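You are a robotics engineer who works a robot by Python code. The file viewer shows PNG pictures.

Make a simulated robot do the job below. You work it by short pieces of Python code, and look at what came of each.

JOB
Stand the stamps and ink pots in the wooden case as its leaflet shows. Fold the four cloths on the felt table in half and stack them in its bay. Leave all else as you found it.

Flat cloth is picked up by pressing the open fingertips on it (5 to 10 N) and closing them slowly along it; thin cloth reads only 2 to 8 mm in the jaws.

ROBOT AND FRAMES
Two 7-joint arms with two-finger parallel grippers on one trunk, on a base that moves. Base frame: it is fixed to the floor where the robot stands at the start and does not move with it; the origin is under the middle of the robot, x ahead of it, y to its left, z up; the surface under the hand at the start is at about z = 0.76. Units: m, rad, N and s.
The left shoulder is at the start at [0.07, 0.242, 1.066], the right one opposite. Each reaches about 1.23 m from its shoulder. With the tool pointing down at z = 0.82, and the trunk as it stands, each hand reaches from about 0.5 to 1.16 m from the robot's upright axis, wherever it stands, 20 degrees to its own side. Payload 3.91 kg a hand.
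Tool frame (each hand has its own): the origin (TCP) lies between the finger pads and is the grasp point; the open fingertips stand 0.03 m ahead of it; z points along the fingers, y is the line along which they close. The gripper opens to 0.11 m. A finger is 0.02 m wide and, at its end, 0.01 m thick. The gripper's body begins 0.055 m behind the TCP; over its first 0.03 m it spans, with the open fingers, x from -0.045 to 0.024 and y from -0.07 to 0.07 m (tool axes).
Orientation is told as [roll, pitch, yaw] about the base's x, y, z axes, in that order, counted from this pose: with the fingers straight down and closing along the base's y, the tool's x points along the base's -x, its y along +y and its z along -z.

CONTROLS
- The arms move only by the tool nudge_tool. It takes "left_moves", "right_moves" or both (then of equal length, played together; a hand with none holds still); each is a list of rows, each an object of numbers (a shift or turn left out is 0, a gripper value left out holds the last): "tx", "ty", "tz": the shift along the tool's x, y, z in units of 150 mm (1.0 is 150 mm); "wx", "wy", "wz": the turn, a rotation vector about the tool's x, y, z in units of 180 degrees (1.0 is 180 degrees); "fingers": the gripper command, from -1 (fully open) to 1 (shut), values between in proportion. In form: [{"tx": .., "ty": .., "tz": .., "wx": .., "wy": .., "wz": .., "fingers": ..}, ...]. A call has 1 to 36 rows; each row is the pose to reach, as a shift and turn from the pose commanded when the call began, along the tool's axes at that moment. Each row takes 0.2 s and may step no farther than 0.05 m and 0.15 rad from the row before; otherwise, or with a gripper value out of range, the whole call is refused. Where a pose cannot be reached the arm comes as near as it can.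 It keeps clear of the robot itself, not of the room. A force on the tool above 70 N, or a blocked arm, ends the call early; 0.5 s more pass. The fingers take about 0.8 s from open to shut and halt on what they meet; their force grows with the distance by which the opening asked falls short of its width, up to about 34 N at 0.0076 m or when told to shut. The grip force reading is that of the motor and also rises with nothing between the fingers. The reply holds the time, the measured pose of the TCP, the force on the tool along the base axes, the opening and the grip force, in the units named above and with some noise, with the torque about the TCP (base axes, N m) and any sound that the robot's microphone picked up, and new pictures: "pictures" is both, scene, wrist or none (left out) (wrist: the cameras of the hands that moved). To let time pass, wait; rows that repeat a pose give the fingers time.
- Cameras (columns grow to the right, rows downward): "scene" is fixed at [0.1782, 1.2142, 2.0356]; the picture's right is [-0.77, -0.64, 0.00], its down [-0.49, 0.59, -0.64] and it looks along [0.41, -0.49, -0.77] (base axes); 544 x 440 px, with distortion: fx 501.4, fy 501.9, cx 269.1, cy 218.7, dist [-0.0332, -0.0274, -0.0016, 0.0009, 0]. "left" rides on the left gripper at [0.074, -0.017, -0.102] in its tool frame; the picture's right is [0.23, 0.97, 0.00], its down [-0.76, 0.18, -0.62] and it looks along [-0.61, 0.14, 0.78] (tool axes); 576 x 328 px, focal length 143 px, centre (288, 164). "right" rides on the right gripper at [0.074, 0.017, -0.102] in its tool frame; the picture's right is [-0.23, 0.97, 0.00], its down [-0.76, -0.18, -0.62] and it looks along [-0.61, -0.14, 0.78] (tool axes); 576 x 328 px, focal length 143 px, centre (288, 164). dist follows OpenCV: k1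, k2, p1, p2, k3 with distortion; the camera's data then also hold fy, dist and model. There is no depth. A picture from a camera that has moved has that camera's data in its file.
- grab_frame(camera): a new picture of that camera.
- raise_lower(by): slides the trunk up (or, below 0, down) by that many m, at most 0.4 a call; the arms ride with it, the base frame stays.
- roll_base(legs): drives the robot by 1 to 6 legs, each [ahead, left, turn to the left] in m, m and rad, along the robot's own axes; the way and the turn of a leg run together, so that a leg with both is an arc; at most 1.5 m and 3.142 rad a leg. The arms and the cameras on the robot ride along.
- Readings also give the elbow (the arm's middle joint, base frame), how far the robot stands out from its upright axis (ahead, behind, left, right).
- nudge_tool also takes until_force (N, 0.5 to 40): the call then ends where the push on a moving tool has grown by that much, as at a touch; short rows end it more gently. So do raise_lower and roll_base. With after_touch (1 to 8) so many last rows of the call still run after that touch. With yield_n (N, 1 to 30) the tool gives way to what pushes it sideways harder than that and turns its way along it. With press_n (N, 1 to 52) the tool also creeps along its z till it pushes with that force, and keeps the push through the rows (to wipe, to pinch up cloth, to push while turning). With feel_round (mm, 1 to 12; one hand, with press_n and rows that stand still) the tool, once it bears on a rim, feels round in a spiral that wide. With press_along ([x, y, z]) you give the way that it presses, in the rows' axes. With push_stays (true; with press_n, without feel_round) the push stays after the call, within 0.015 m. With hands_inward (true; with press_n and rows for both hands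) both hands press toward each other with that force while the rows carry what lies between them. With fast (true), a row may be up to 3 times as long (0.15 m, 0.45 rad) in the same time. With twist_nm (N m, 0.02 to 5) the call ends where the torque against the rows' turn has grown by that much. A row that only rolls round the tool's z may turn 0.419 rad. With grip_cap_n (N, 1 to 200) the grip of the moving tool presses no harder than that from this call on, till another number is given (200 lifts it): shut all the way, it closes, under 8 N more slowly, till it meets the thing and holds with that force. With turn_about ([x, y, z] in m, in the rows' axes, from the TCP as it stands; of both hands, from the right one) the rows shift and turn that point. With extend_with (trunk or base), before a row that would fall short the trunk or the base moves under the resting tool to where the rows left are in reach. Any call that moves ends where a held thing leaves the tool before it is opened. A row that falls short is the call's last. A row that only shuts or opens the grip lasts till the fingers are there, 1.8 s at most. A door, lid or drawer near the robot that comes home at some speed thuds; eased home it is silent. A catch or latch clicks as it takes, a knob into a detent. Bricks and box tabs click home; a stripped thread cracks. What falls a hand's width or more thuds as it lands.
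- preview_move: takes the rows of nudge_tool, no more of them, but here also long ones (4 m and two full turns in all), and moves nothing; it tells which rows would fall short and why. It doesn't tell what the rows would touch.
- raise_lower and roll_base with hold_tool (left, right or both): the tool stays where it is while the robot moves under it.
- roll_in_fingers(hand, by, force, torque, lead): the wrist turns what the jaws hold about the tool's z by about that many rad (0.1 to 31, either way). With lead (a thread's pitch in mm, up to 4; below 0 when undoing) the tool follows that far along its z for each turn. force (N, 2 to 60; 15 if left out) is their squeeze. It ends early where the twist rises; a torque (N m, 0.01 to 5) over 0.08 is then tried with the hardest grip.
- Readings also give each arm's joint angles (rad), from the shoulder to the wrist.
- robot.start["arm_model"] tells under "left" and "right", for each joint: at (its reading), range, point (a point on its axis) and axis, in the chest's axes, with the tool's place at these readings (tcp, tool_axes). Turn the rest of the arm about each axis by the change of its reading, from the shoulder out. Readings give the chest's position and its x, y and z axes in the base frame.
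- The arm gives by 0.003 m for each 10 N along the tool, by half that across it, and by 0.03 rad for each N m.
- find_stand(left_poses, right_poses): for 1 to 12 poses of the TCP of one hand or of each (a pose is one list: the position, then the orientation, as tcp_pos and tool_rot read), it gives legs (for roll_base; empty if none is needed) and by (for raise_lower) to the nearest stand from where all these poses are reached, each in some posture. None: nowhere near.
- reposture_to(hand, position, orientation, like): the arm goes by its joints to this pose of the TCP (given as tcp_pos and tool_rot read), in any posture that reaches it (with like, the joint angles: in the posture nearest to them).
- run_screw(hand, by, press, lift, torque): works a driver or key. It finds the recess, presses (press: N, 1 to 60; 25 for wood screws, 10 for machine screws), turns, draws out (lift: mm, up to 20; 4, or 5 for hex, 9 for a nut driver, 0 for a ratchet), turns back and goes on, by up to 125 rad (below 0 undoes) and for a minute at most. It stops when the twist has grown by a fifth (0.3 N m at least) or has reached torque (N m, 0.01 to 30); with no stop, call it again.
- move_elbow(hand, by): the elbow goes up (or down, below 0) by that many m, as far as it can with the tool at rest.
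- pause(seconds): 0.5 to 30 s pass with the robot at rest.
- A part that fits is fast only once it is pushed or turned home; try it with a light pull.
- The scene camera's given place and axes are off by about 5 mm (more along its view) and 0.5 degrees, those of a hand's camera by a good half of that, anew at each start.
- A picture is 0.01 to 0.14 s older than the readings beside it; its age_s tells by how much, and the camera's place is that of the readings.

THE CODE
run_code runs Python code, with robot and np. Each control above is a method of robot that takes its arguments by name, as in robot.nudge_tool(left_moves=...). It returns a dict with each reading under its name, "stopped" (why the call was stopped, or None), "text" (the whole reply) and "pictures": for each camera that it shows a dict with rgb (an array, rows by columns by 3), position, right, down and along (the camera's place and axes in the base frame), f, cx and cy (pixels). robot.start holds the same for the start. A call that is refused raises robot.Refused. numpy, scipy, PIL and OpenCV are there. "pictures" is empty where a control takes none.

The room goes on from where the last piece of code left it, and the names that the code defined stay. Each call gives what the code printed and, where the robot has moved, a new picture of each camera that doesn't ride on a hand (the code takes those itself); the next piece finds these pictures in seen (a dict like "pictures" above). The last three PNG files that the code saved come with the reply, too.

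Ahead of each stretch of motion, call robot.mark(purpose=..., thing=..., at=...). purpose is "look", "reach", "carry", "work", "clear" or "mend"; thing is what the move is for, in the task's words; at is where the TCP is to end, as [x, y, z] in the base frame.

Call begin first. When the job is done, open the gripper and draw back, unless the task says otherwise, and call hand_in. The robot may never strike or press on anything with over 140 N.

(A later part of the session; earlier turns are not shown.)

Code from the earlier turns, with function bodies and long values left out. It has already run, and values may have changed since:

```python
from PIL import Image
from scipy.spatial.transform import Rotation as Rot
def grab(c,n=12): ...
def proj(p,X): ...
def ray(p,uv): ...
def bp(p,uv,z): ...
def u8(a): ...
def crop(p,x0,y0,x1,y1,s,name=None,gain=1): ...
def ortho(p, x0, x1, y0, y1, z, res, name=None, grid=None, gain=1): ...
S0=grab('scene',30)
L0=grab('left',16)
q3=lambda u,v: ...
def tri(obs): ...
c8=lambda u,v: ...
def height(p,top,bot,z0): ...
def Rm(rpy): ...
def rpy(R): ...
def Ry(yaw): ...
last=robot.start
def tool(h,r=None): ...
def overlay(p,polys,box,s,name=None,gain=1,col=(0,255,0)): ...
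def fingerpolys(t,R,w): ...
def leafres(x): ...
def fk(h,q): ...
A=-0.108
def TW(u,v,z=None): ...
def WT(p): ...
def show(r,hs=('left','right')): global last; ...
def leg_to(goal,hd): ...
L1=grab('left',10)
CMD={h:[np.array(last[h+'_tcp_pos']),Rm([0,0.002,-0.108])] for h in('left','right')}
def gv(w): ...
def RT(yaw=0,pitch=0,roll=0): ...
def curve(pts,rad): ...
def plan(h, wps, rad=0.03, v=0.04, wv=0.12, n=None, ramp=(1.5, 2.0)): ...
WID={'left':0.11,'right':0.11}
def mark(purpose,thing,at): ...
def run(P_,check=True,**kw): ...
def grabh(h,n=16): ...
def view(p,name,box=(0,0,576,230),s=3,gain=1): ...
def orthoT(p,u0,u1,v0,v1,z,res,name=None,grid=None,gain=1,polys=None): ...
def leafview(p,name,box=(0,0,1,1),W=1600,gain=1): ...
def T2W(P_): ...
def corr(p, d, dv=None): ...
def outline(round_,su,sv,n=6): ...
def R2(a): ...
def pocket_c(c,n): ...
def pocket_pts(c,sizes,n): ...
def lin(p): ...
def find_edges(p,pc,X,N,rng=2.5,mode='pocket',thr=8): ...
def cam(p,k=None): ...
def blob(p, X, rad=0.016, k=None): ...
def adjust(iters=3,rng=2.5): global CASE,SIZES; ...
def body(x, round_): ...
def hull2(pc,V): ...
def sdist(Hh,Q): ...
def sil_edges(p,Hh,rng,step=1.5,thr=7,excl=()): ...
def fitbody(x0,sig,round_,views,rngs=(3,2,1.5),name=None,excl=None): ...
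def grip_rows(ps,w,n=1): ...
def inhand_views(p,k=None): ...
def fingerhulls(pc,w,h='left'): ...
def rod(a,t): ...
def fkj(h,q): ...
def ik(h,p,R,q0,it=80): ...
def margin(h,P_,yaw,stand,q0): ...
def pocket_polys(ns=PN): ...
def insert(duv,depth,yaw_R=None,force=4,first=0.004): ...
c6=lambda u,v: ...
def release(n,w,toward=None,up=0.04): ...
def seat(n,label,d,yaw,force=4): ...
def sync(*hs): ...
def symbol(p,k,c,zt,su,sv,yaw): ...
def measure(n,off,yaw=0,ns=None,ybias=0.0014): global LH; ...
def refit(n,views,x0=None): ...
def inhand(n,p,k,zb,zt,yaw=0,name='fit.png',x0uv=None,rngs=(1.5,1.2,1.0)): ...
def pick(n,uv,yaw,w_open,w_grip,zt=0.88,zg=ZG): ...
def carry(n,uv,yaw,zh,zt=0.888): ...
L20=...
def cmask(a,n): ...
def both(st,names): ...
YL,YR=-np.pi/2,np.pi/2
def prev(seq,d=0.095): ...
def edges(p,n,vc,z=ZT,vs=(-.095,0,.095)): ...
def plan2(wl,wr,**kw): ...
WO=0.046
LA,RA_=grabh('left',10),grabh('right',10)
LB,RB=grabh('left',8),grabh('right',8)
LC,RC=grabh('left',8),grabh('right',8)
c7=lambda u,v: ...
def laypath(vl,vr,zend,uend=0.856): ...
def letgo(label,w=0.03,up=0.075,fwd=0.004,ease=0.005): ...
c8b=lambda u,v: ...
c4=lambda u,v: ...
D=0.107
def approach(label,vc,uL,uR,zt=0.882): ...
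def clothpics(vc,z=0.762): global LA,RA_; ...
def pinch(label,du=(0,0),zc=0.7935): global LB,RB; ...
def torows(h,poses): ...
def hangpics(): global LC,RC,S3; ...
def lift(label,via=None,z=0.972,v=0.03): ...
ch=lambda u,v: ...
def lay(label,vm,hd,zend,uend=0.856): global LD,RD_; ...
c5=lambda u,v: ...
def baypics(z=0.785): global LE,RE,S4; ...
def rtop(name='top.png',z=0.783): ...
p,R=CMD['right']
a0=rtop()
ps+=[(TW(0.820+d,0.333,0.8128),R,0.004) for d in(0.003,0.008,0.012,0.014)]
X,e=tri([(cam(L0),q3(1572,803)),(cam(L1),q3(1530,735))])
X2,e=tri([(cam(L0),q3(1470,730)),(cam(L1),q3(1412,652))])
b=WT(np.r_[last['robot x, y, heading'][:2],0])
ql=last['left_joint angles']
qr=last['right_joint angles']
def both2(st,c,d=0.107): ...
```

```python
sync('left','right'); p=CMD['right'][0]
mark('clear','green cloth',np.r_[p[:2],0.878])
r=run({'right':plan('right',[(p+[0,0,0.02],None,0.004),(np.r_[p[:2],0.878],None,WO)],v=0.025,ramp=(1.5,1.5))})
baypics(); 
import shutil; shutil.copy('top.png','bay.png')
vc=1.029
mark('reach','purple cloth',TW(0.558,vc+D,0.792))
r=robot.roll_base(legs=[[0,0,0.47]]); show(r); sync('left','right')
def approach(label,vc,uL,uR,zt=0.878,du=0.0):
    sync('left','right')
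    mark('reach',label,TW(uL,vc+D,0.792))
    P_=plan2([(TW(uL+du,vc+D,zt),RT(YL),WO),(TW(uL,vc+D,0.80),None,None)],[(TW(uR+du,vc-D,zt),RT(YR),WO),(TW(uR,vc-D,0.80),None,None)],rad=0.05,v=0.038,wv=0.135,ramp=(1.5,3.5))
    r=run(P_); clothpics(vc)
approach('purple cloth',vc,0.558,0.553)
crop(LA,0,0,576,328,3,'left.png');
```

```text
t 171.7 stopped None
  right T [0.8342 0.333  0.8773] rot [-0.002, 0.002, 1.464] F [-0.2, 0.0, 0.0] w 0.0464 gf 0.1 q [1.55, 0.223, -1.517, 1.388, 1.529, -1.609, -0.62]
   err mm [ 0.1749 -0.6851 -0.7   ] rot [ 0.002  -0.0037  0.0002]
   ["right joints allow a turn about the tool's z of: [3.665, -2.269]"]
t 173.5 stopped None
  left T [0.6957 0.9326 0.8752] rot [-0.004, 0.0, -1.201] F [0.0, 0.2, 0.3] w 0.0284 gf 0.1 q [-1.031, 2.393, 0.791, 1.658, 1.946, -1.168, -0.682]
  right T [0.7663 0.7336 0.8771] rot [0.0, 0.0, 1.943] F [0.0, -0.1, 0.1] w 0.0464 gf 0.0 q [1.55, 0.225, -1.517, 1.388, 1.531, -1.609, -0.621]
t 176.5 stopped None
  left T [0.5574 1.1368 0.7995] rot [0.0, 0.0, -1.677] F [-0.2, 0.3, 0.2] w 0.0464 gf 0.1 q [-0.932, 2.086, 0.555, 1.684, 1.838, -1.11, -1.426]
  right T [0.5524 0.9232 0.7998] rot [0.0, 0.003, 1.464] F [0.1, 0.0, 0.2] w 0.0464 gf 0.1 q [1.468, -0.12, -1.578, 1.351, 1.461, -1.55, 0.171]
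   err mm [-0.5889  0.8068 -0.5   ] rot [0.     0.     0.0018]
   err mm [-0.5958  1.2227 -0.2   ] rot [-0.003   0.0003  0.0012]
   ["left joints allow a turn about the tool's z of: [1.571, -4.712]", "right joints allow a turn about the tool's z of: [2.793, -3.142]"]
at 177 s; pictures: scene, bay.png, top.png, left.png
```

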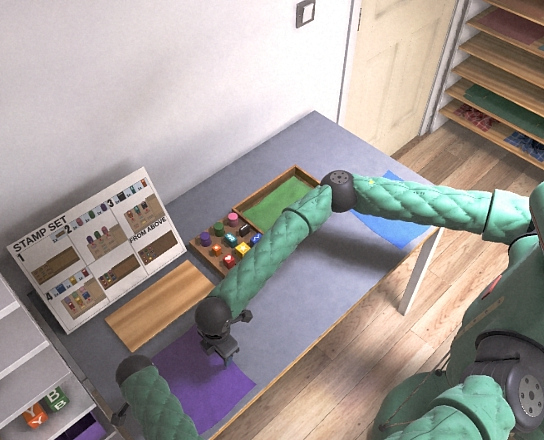

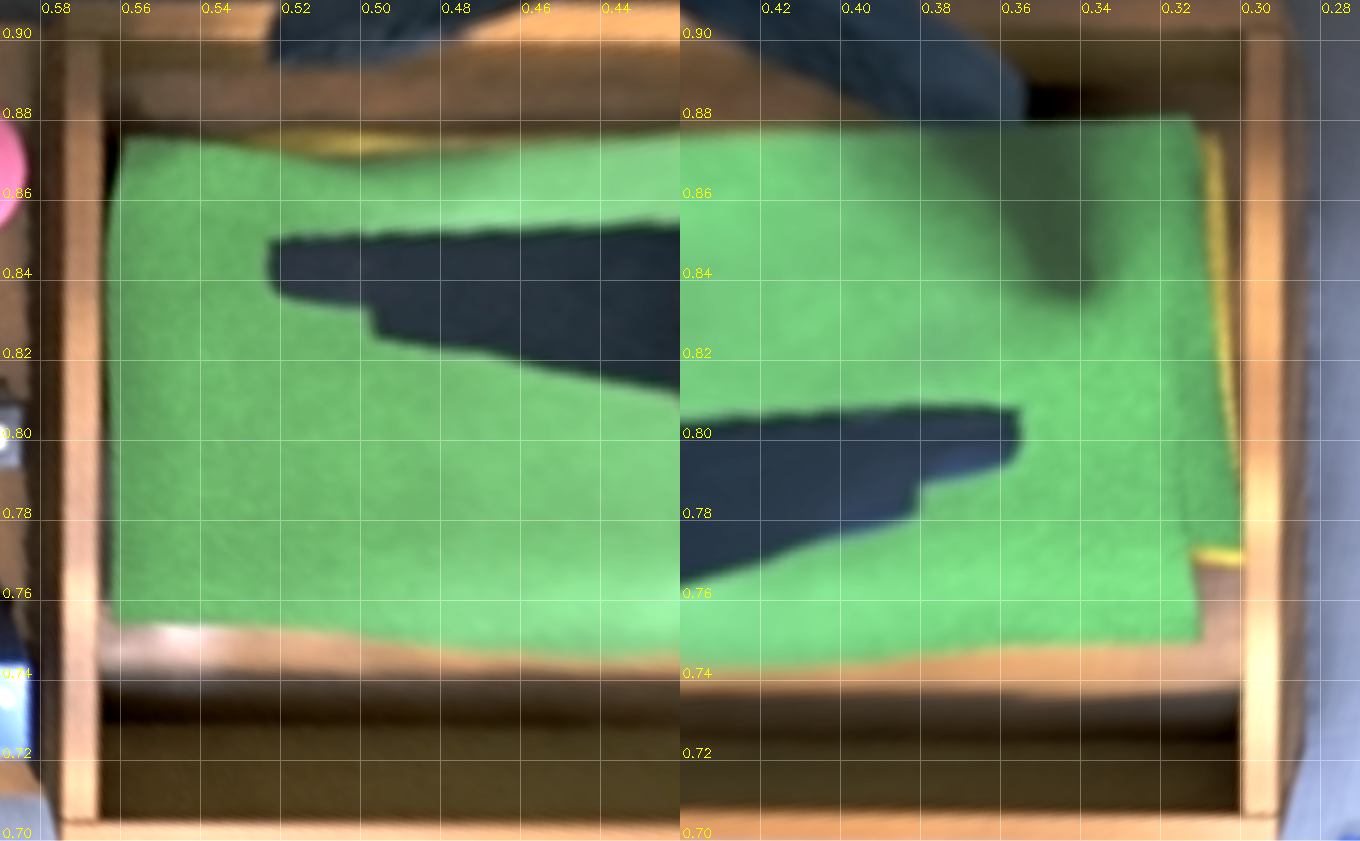

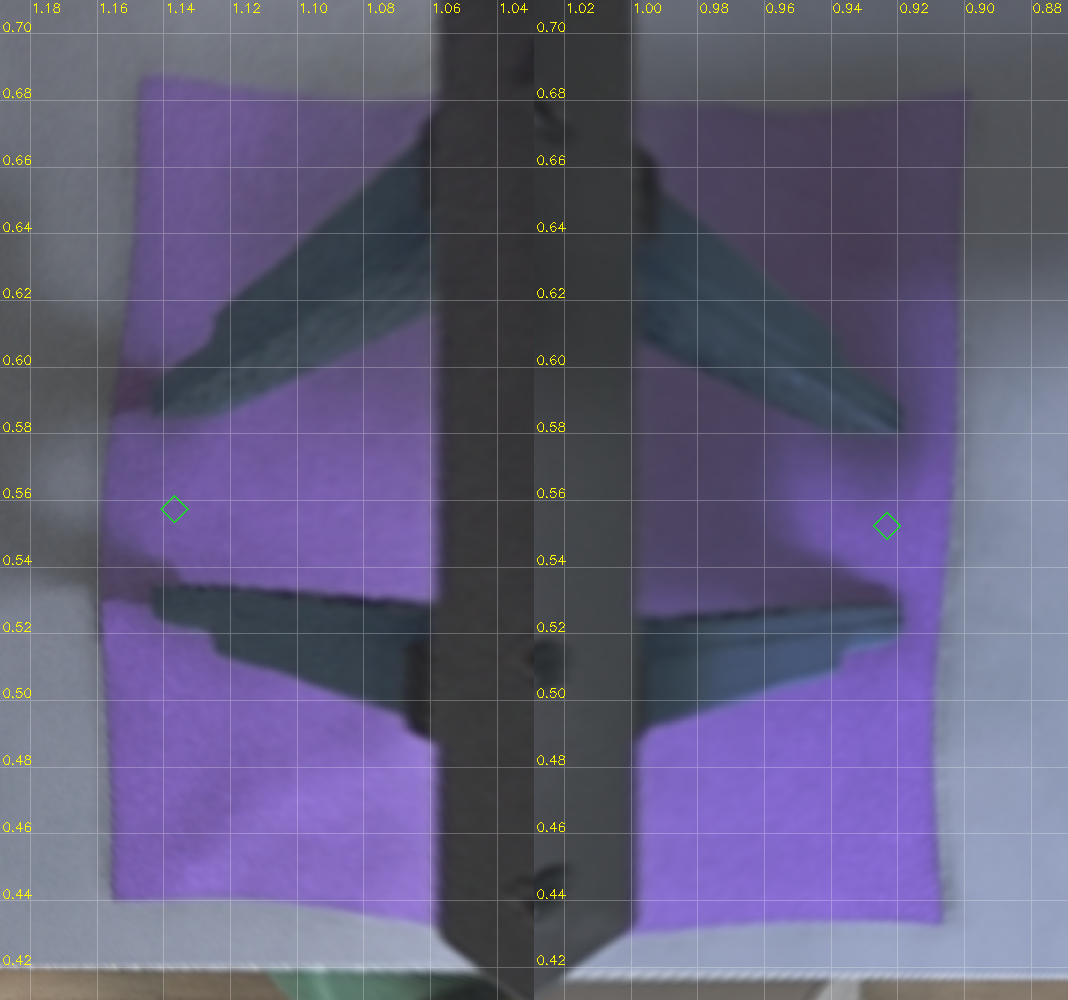

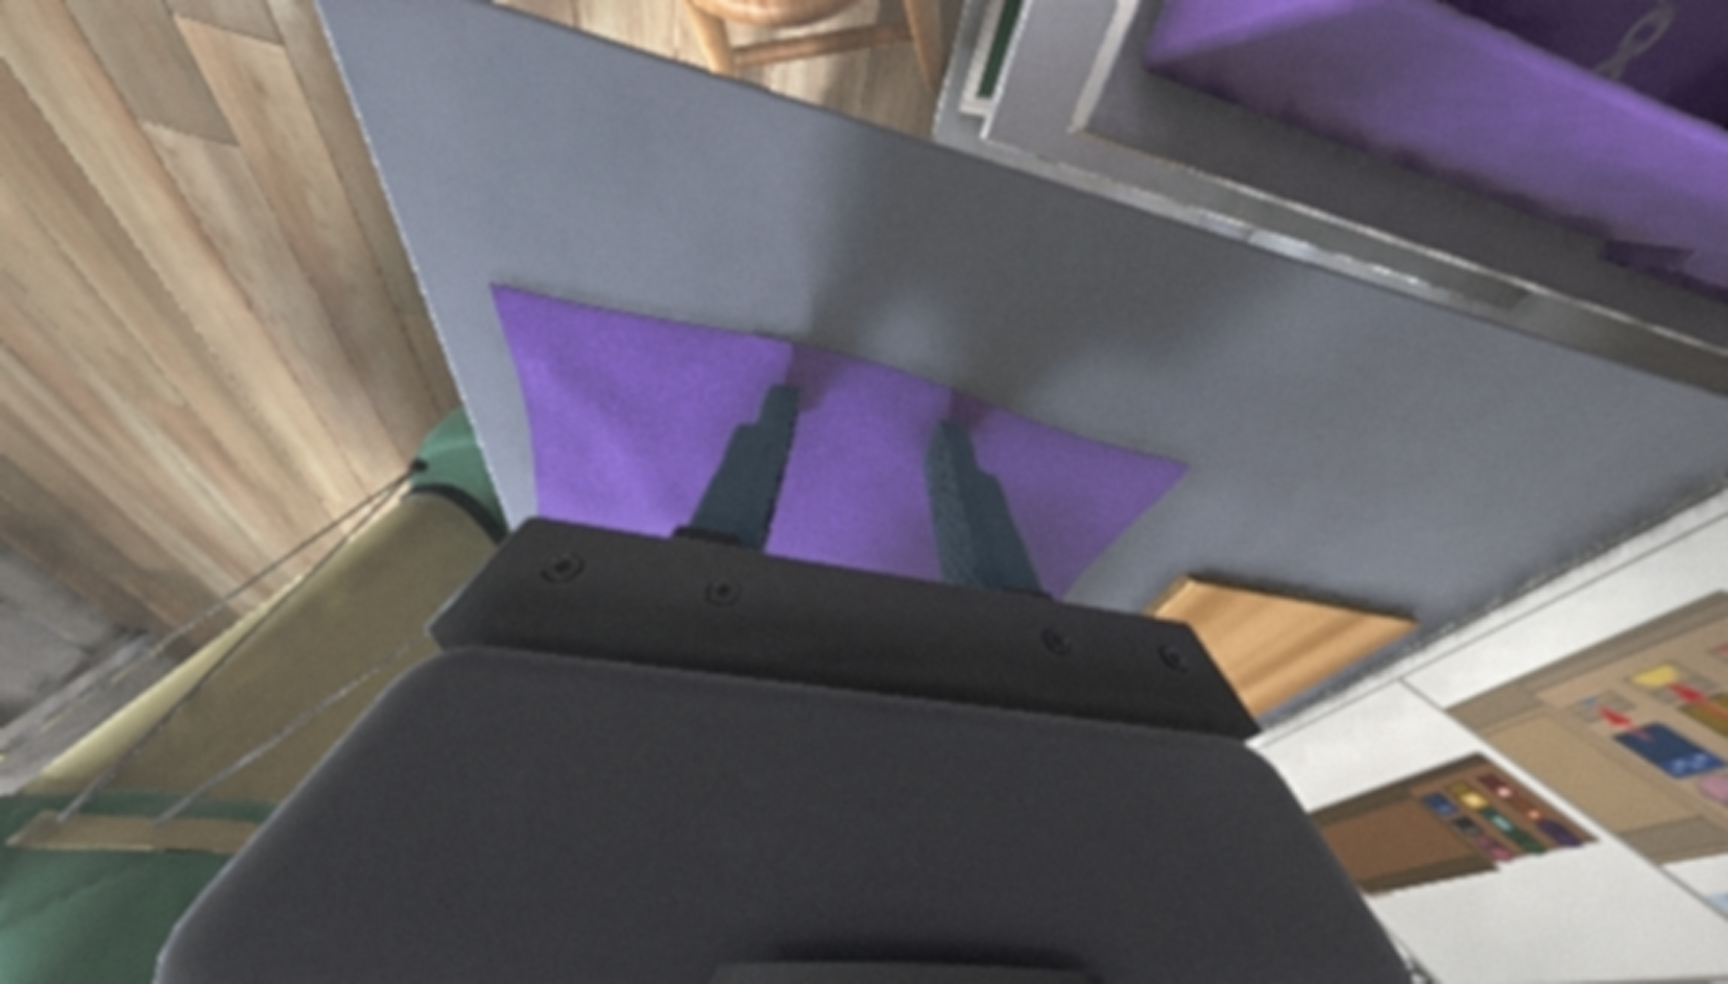

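```python
def pinch(label,du=(0,0),zc=0.7935,steps=(0.038,0.030,0.022,0.014,0.0,0.0)):
    global LB,RB
    sync('left','right'); P_={}
    for h,y,s,d in(('left',YL,1,du[0]),('right',YR,-1,du[1])):
        p=CMD[h][0]+TW(d,0,0); p1=np.r_[p[:2],zc]
        P_[h]=[((p+p1)/2,RT(y),WO)]+[(p1,RT(y),WO)]*4+[(p1,RT(y),w) for w in steps]
    mark('work',label,P_['left'][-1][0])
    r=run(P_,press_n=7)
    LB,RB=grabh('left',8),grabh('right',8)
    Image.fromarray(np.concatenate([crop(p,130,60,446,200,5,gain=1.2) for p in(LB,RB)],0)).save('hands.png')
    vc=(WT(tool('left')[0])[1]+WT(tool('right')[0])[1])/2
    Image.fromarray(np.concatenate([orthoT(cam(p),0.42,0.70,a,b,0.762,0.0003,grid=0.02,gain=1.2)[:930] for p,a,b in((LB,vc,vc+0.16),(RB,vc-0.16,vc))],1)).save('top.png')
pinch('purple cloth',(0,-0.0015))
```

```text
t 184.9 stopped None
  left T [0.5577 1.1367 0.7917] rot [0.004, 0.007, -1.679] F [0.4, 1.0, 6.2] w 0.0083 gf 30.2 q [-0.944, 2.091, 0.552, 1.682, 1.829, -1.093, -1.422]
  right T [0.5517 0.9231 0.7913] rot [-0.005, 0.002, 1.464] F [1.4, 0.4, 9.1] w 0.004 gf 4.6 q [1.454, -0.122, -1.581, 1.347, 1.443, -1.546, 0.169]
   ["left joints allow a turn about the tool's z of: [1.571, -4.712]", "right joints allow a turn about the tool's z of: [2.793, -3.142]"]
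at 185 s; pictures: scene, hands.png, top.png
```

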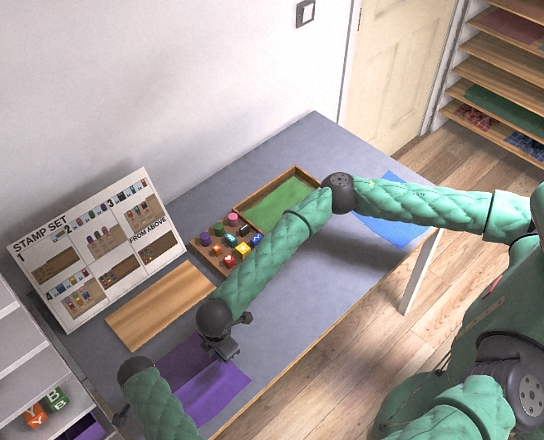

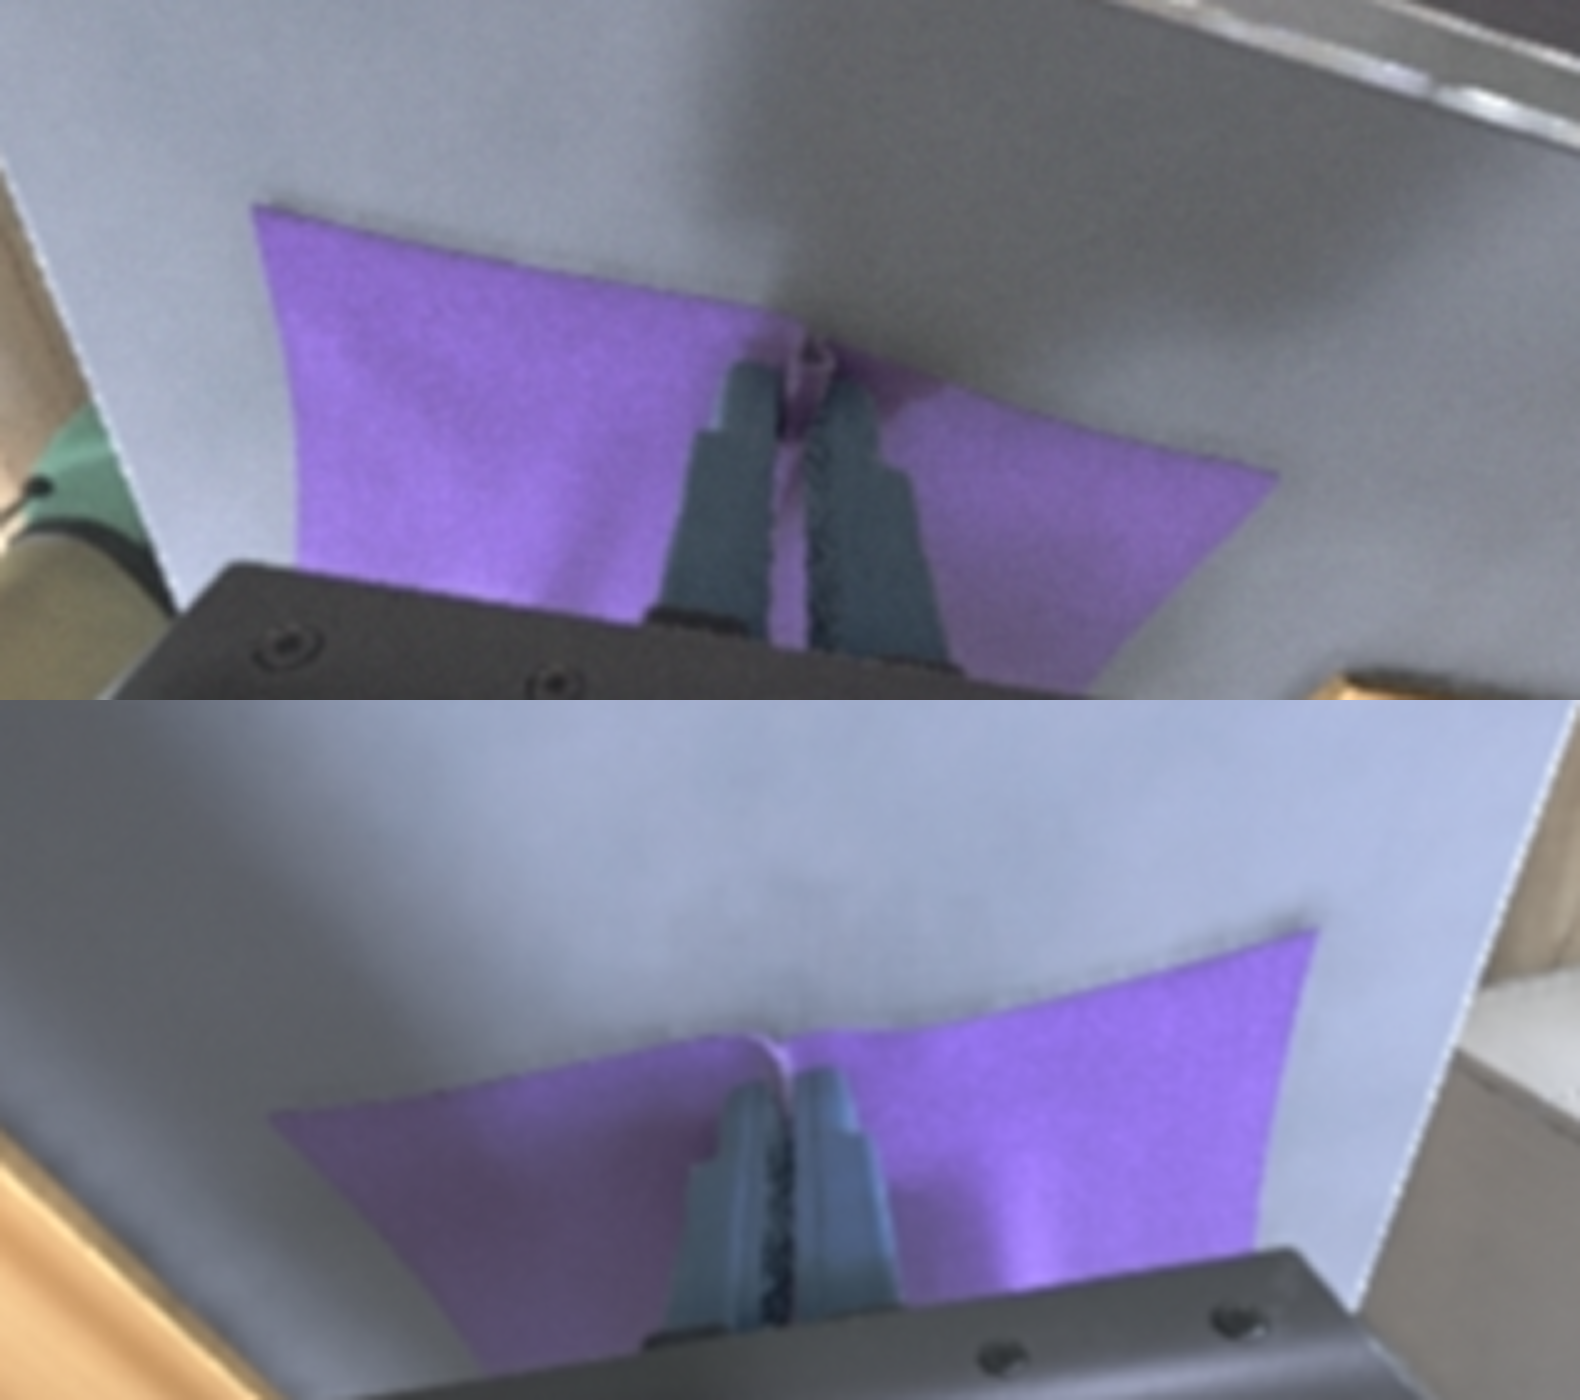

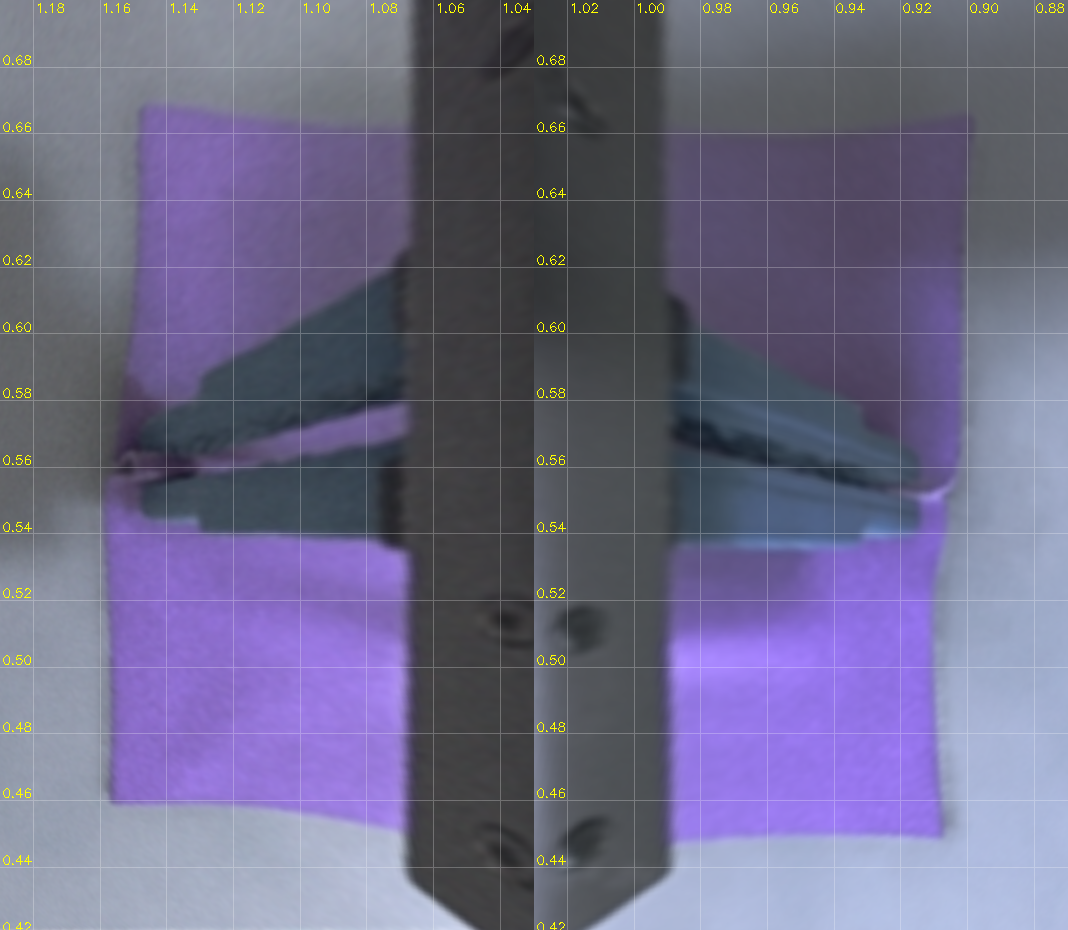

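```python
sync('left','right')
pl,pr=WT(CMD['left'][0]),WT(CMD['right'][0]); hd=np.linalg.norm(pl[:2]-pr[:2])/2
b=WT(np.r_[last['robot x, y, heading'][:2],0])[:2]; h0=np.arctan2(last['chest axes'][0][1],last['chest axes'][0][0])-A
TH=-0.52-h0; print(b,h0,TH)
pre=lambda u,v:b+R2(-TH)@(np.array([u,v])-b)
z=0.975
wl=[(TW(pl[0],pl[1],z),RT(YL),0.0),(TW(*pre(0.635,0.434+hd),z),RT(YL-TH),None)]
wr=[(TW(pr[0],pr[1],z),RT(YR),0.0),(TW(*pre(0.635,0.434-hd),z),RT(YR-TH),None)]
# one rigid path for both hands, so the cloth is never stretched
def rigid(wps,hd,**kw):
    c0=(CMD['left'][0]+CMD['right'][0])/2; d0=WT(CMD['left'][0]-CMD['right'][0]); y0=np.arctan2(-d0[0],d0[1])
    CMD['mid']=[c0,RT(y0)]; WID['mid']=0.0
    ps=plan('mid',[(p,RT(y),None) for p,y in wps],**kw); out={'left':[],'right':[]}
    for p,R,w in ps:
        y=rpy(R)[2]-A; e=TW(-np.sin(y),np.cos(y),0)
        for h,s,Y in(('left',1,YL),('right',-1,YR)):
            yy=y-y0*max(0,1-(len(out[h])+1)/6)*(abs(y0)<0.06)
            out[h].append((p+s*hd*e,RT(Y+yy),0.0))
    return out
c=(pl+pr)/2
P_=rigid([(TW(c[0],c[1],z),0.0),(TW(*pre(0.635,0.434),z),-TH)],hd,rad=0.045,v=0.027,wv=0.1,ramp=(5,3))
mark('work','purple cloth',P_['left'][-1][0])
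r=run(P_)
mark('carry','purple cloth',TW(0.858,0.434+hd,0.822))
r=robot.roll_base(legs=[[0,0,float(TH)]]); show(r); sync('left','right')
hangpics()
```

```text
[-0.0236  0.3893] 0.26879208702809076 -0.7887920870280908
t 189.2 stopped None
  left T [0.3326 0.9644 0.9725] rot [0.0, -0.005, -0.888] F [0.2, -0.1, -0.1] w 0.0079 gf 29.5 q [-0.232, 1.63, 0.45, 2.342, 1.758, -1.679, -0.246]
  right T [0.4841 0.812  0.9715] rot [0.002, -0.003, 2.245] F [-0.6, 0.5, 0.2] w 0.0022 gf 34.2 q [1.597, 0.047, -1.405, 1.73, 1.618, -1.724, -0.396]
   err mm [-0.4283  0.9913 -2.5   ] rot [-0.0039 -0.0032  0.002 ]
   err mm [-0.5274 -0.7868 -3.5   ] rot [ 0.0011  0.0034 -0.0066]
   ["left joints allow a turn about the tool's z of: [2.618, -3.316]", "right joints allow a turn about the tool's z of: [3.316, -2.443]"]
t 191.8 stopped None
  left T [0.6335 0.5418 0.9725] rot [0.0, -0.007, -1.684] F [0.3, -0.1, -0.4] w 0.0083 gf 29.7 q [-0.232, 1.627, 0.452, 2.342, 1.756, -1.681, -0.25]
  right T [0.6312 0.3277 0.971 ] rot [0.002, -0.003, 1.452] F [-0.2, 0.5, -0.4] w 0.0022 gf 33.7 q [1.597, 0.045, -1.407, 1.728, 1.618, -1.724, -0.398]
at 192 s; pictures: scene, hands.png, crop.png
```

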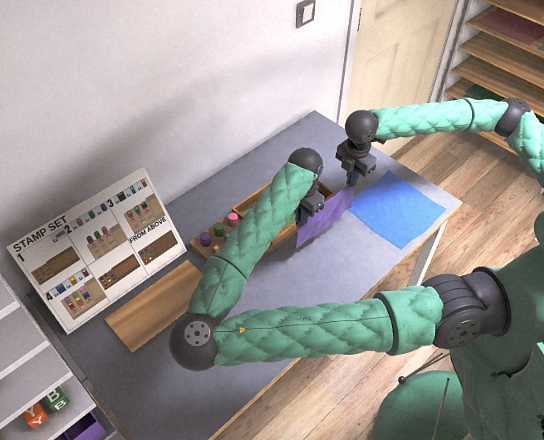

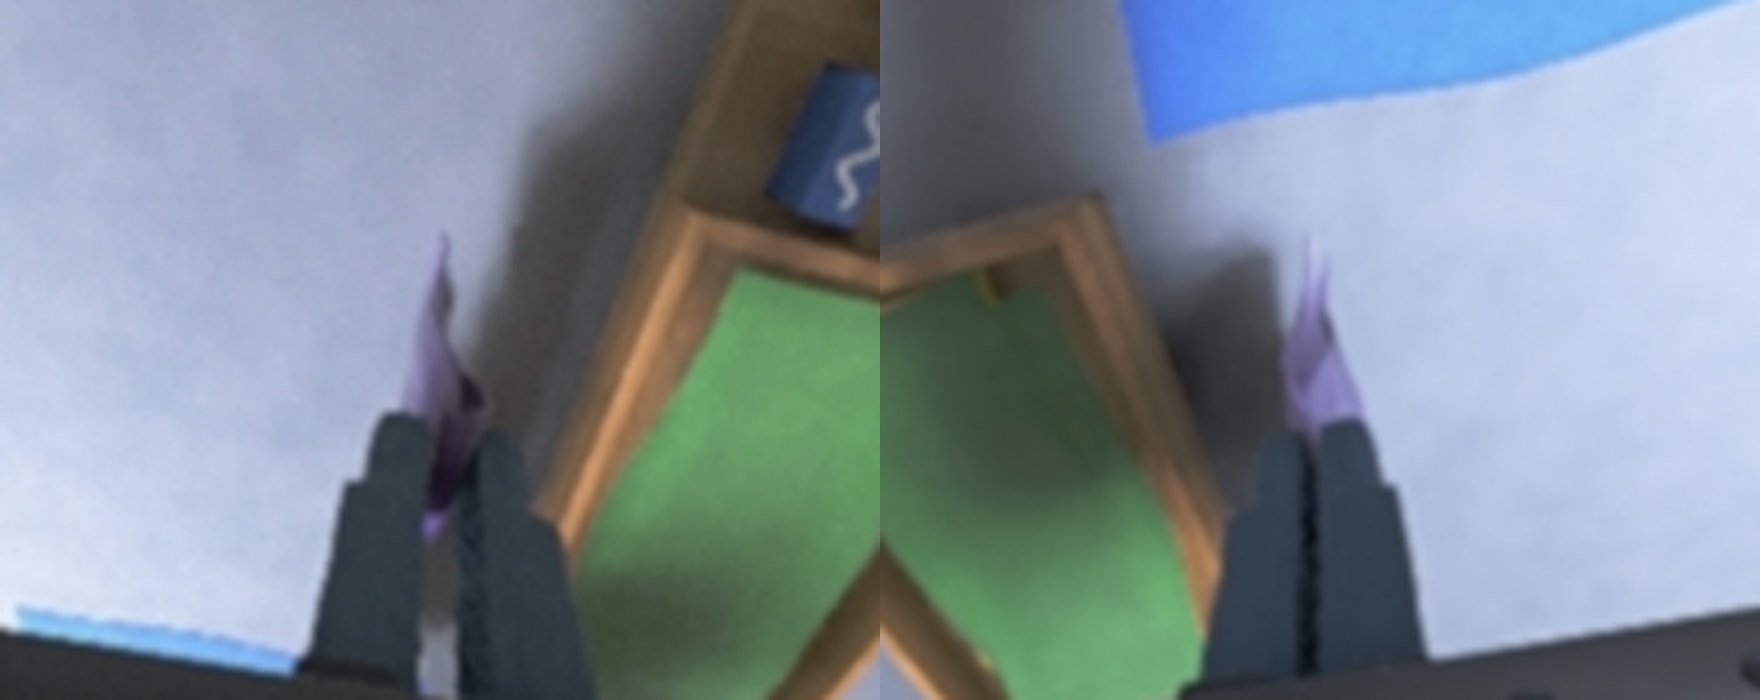

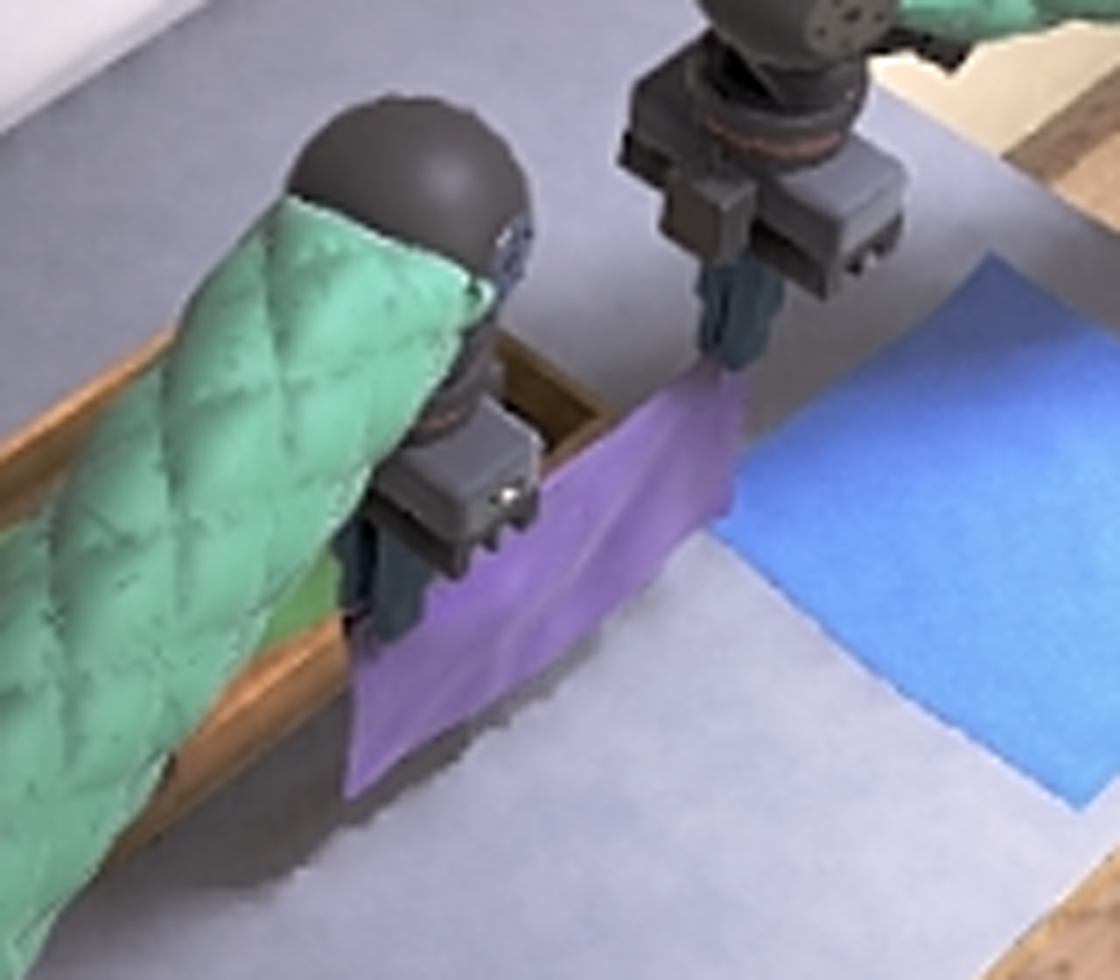

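```python
a=WT(bp(cam(LC),ch(444,232),0.828)); b_=WT(bp(cam(RC),ch(1309-880,232),0.828)); print(a,b_,(a[1]+b_[1])/2)
cl=WT(bp(cam(LC),ch(682,203),0.806)); cr=WT(bp(cam(RC),ch(1097-880,188),0.806)); print('bay outer near corners (0.712,0.580),(0.711,0.285):',cl,cr)
mid=(WT(tool('left')[0])[1]+WT(tool('right')[0])[1])/2
vm=mid+np.clip((cl[1]+cr[1])/2-(a[1]+b_[1])/2,-0.004,0.004); print(vm)
assert abs(cl[0]-0.712)<0.007 and abs(cl[1]-0.58)<0.007 and abs(cr[1]-0.285)<0.007
lay('purple cloth',vm,hd,0.8225,0.860)
```

```text
[0.6309 0.5591 0.828 ] [0.6307 0.3076 0.828 ] 0.4333708628796772
bay outer near corners (0.712,0.580),(0.711,0.285): [0.7084 0.5811 0.806 ] [0.6992 0.2818 0.806 ]
0.4328805904577043
t 197.1 stopped None
  left T [0.8602 0.5386 0.8229] rot [0.002, 0.002, -1.682] F [0.1, 0.1, 0.0] w 0.0083 gf 29.4 q [-0.744, 1.981, 0.44, 1.84, 1.773, -1.164, -0.586]
  right T [0.8603 0.3251 0.8229] rot [0.0, 0.002, 1.464] F [-0.1, 0.0, 0.2] w 0.0022 gf 34.0 q [1.496, -0.232, -1.541, 0.998, 1.475, -1.562, -0.867]
   err mm [ 0.1607 -1.1645  0.4   ] rot [ 0.0018 -0.0022 -0.0032]
   err mm [ 0.2672 -0.9194  0.4   ] rot [-0.002   0.0002  0.0012]
   ["left joints allow a turn about the tool's z of: [2.269, -4.014]", "right joints allow a turn about the tool's z of: [3.84, -2.094]"]
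at 197 s; pictures: scene, hands.png, crop.png
```

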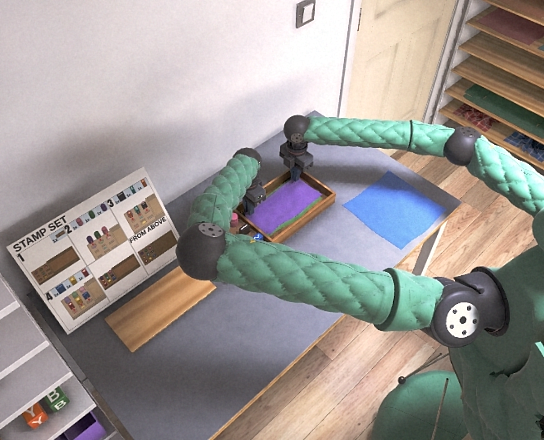

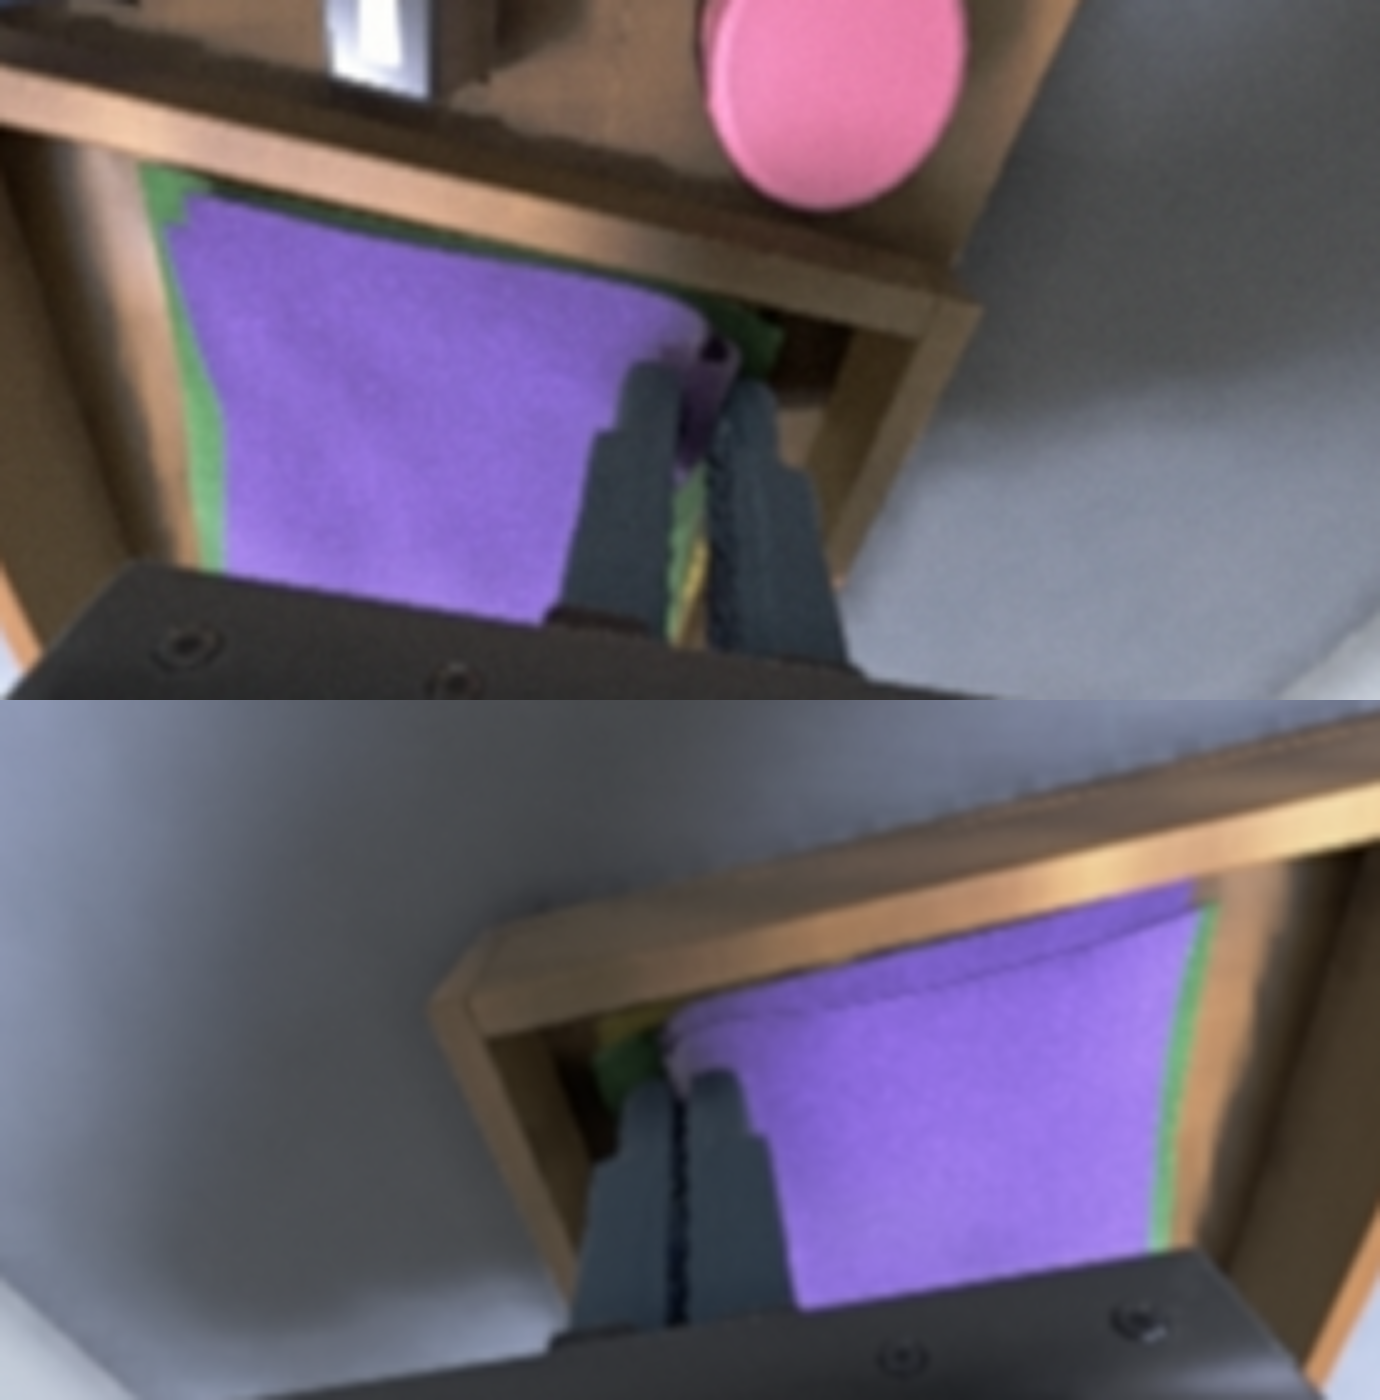

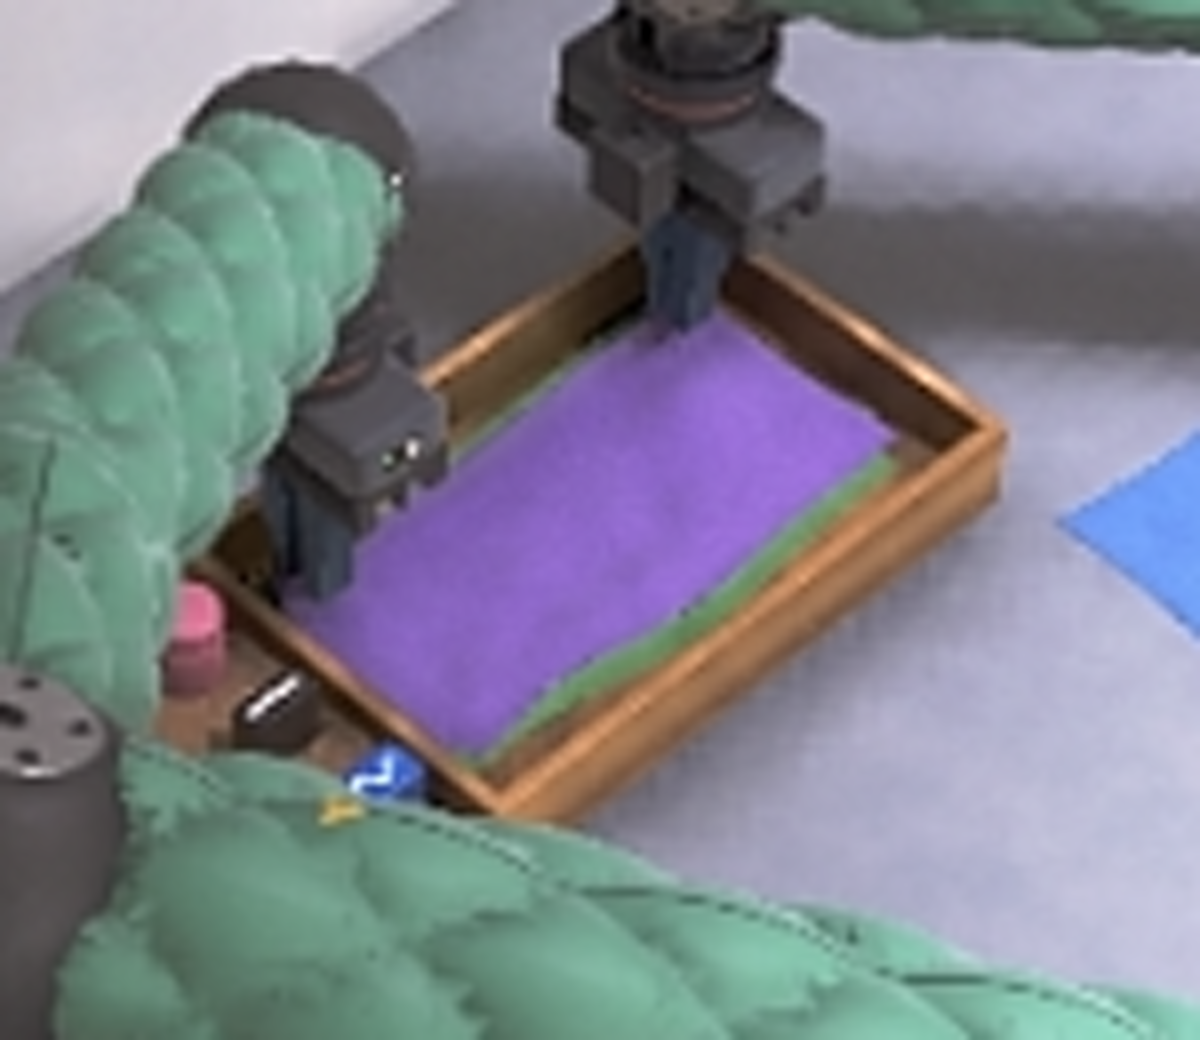

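```python
r=letgo('purple cloth',w=0.028,up=0.055,fwd=0.005,ease=0.001)
baypics(0.788)
```

```text
t 199.4 stopped None
  left T [0.865  0.5394 0.8777] rot [0.002, 0.0, -1.674] F [0.3, -0.1, -0.5] w 0.0281 gf 0.0 q [-0.661, 1.977, 0.45, 1.831, 1.815, -1.248, -0.6]
  right T [0.8651 0.3251 0.8783] rot [0.0, 0.002, 1.464] F [0.0, 0.2, 0.0] w 0.0281 gf 0.0 q [1.543, -0.241, -1.491, 0.983, 1.492, -1.62, -0.878]
   err mm [-0.1609  0.8264 -0.2   ] rot [-0.0009 -0.0011  0.0061]
   err mm [-0.1741  0.0203  0.4   ] rot [-0.0012  0.0001  0.0007]
   ["left joints allow a turn about the tool's z of: [2.269, -4.014]", "right joints allow a turn about the tool's z of: [3.84, -2.094]"]
at 199 s; pictures: scene, top.png, hands.png, crop.png
```

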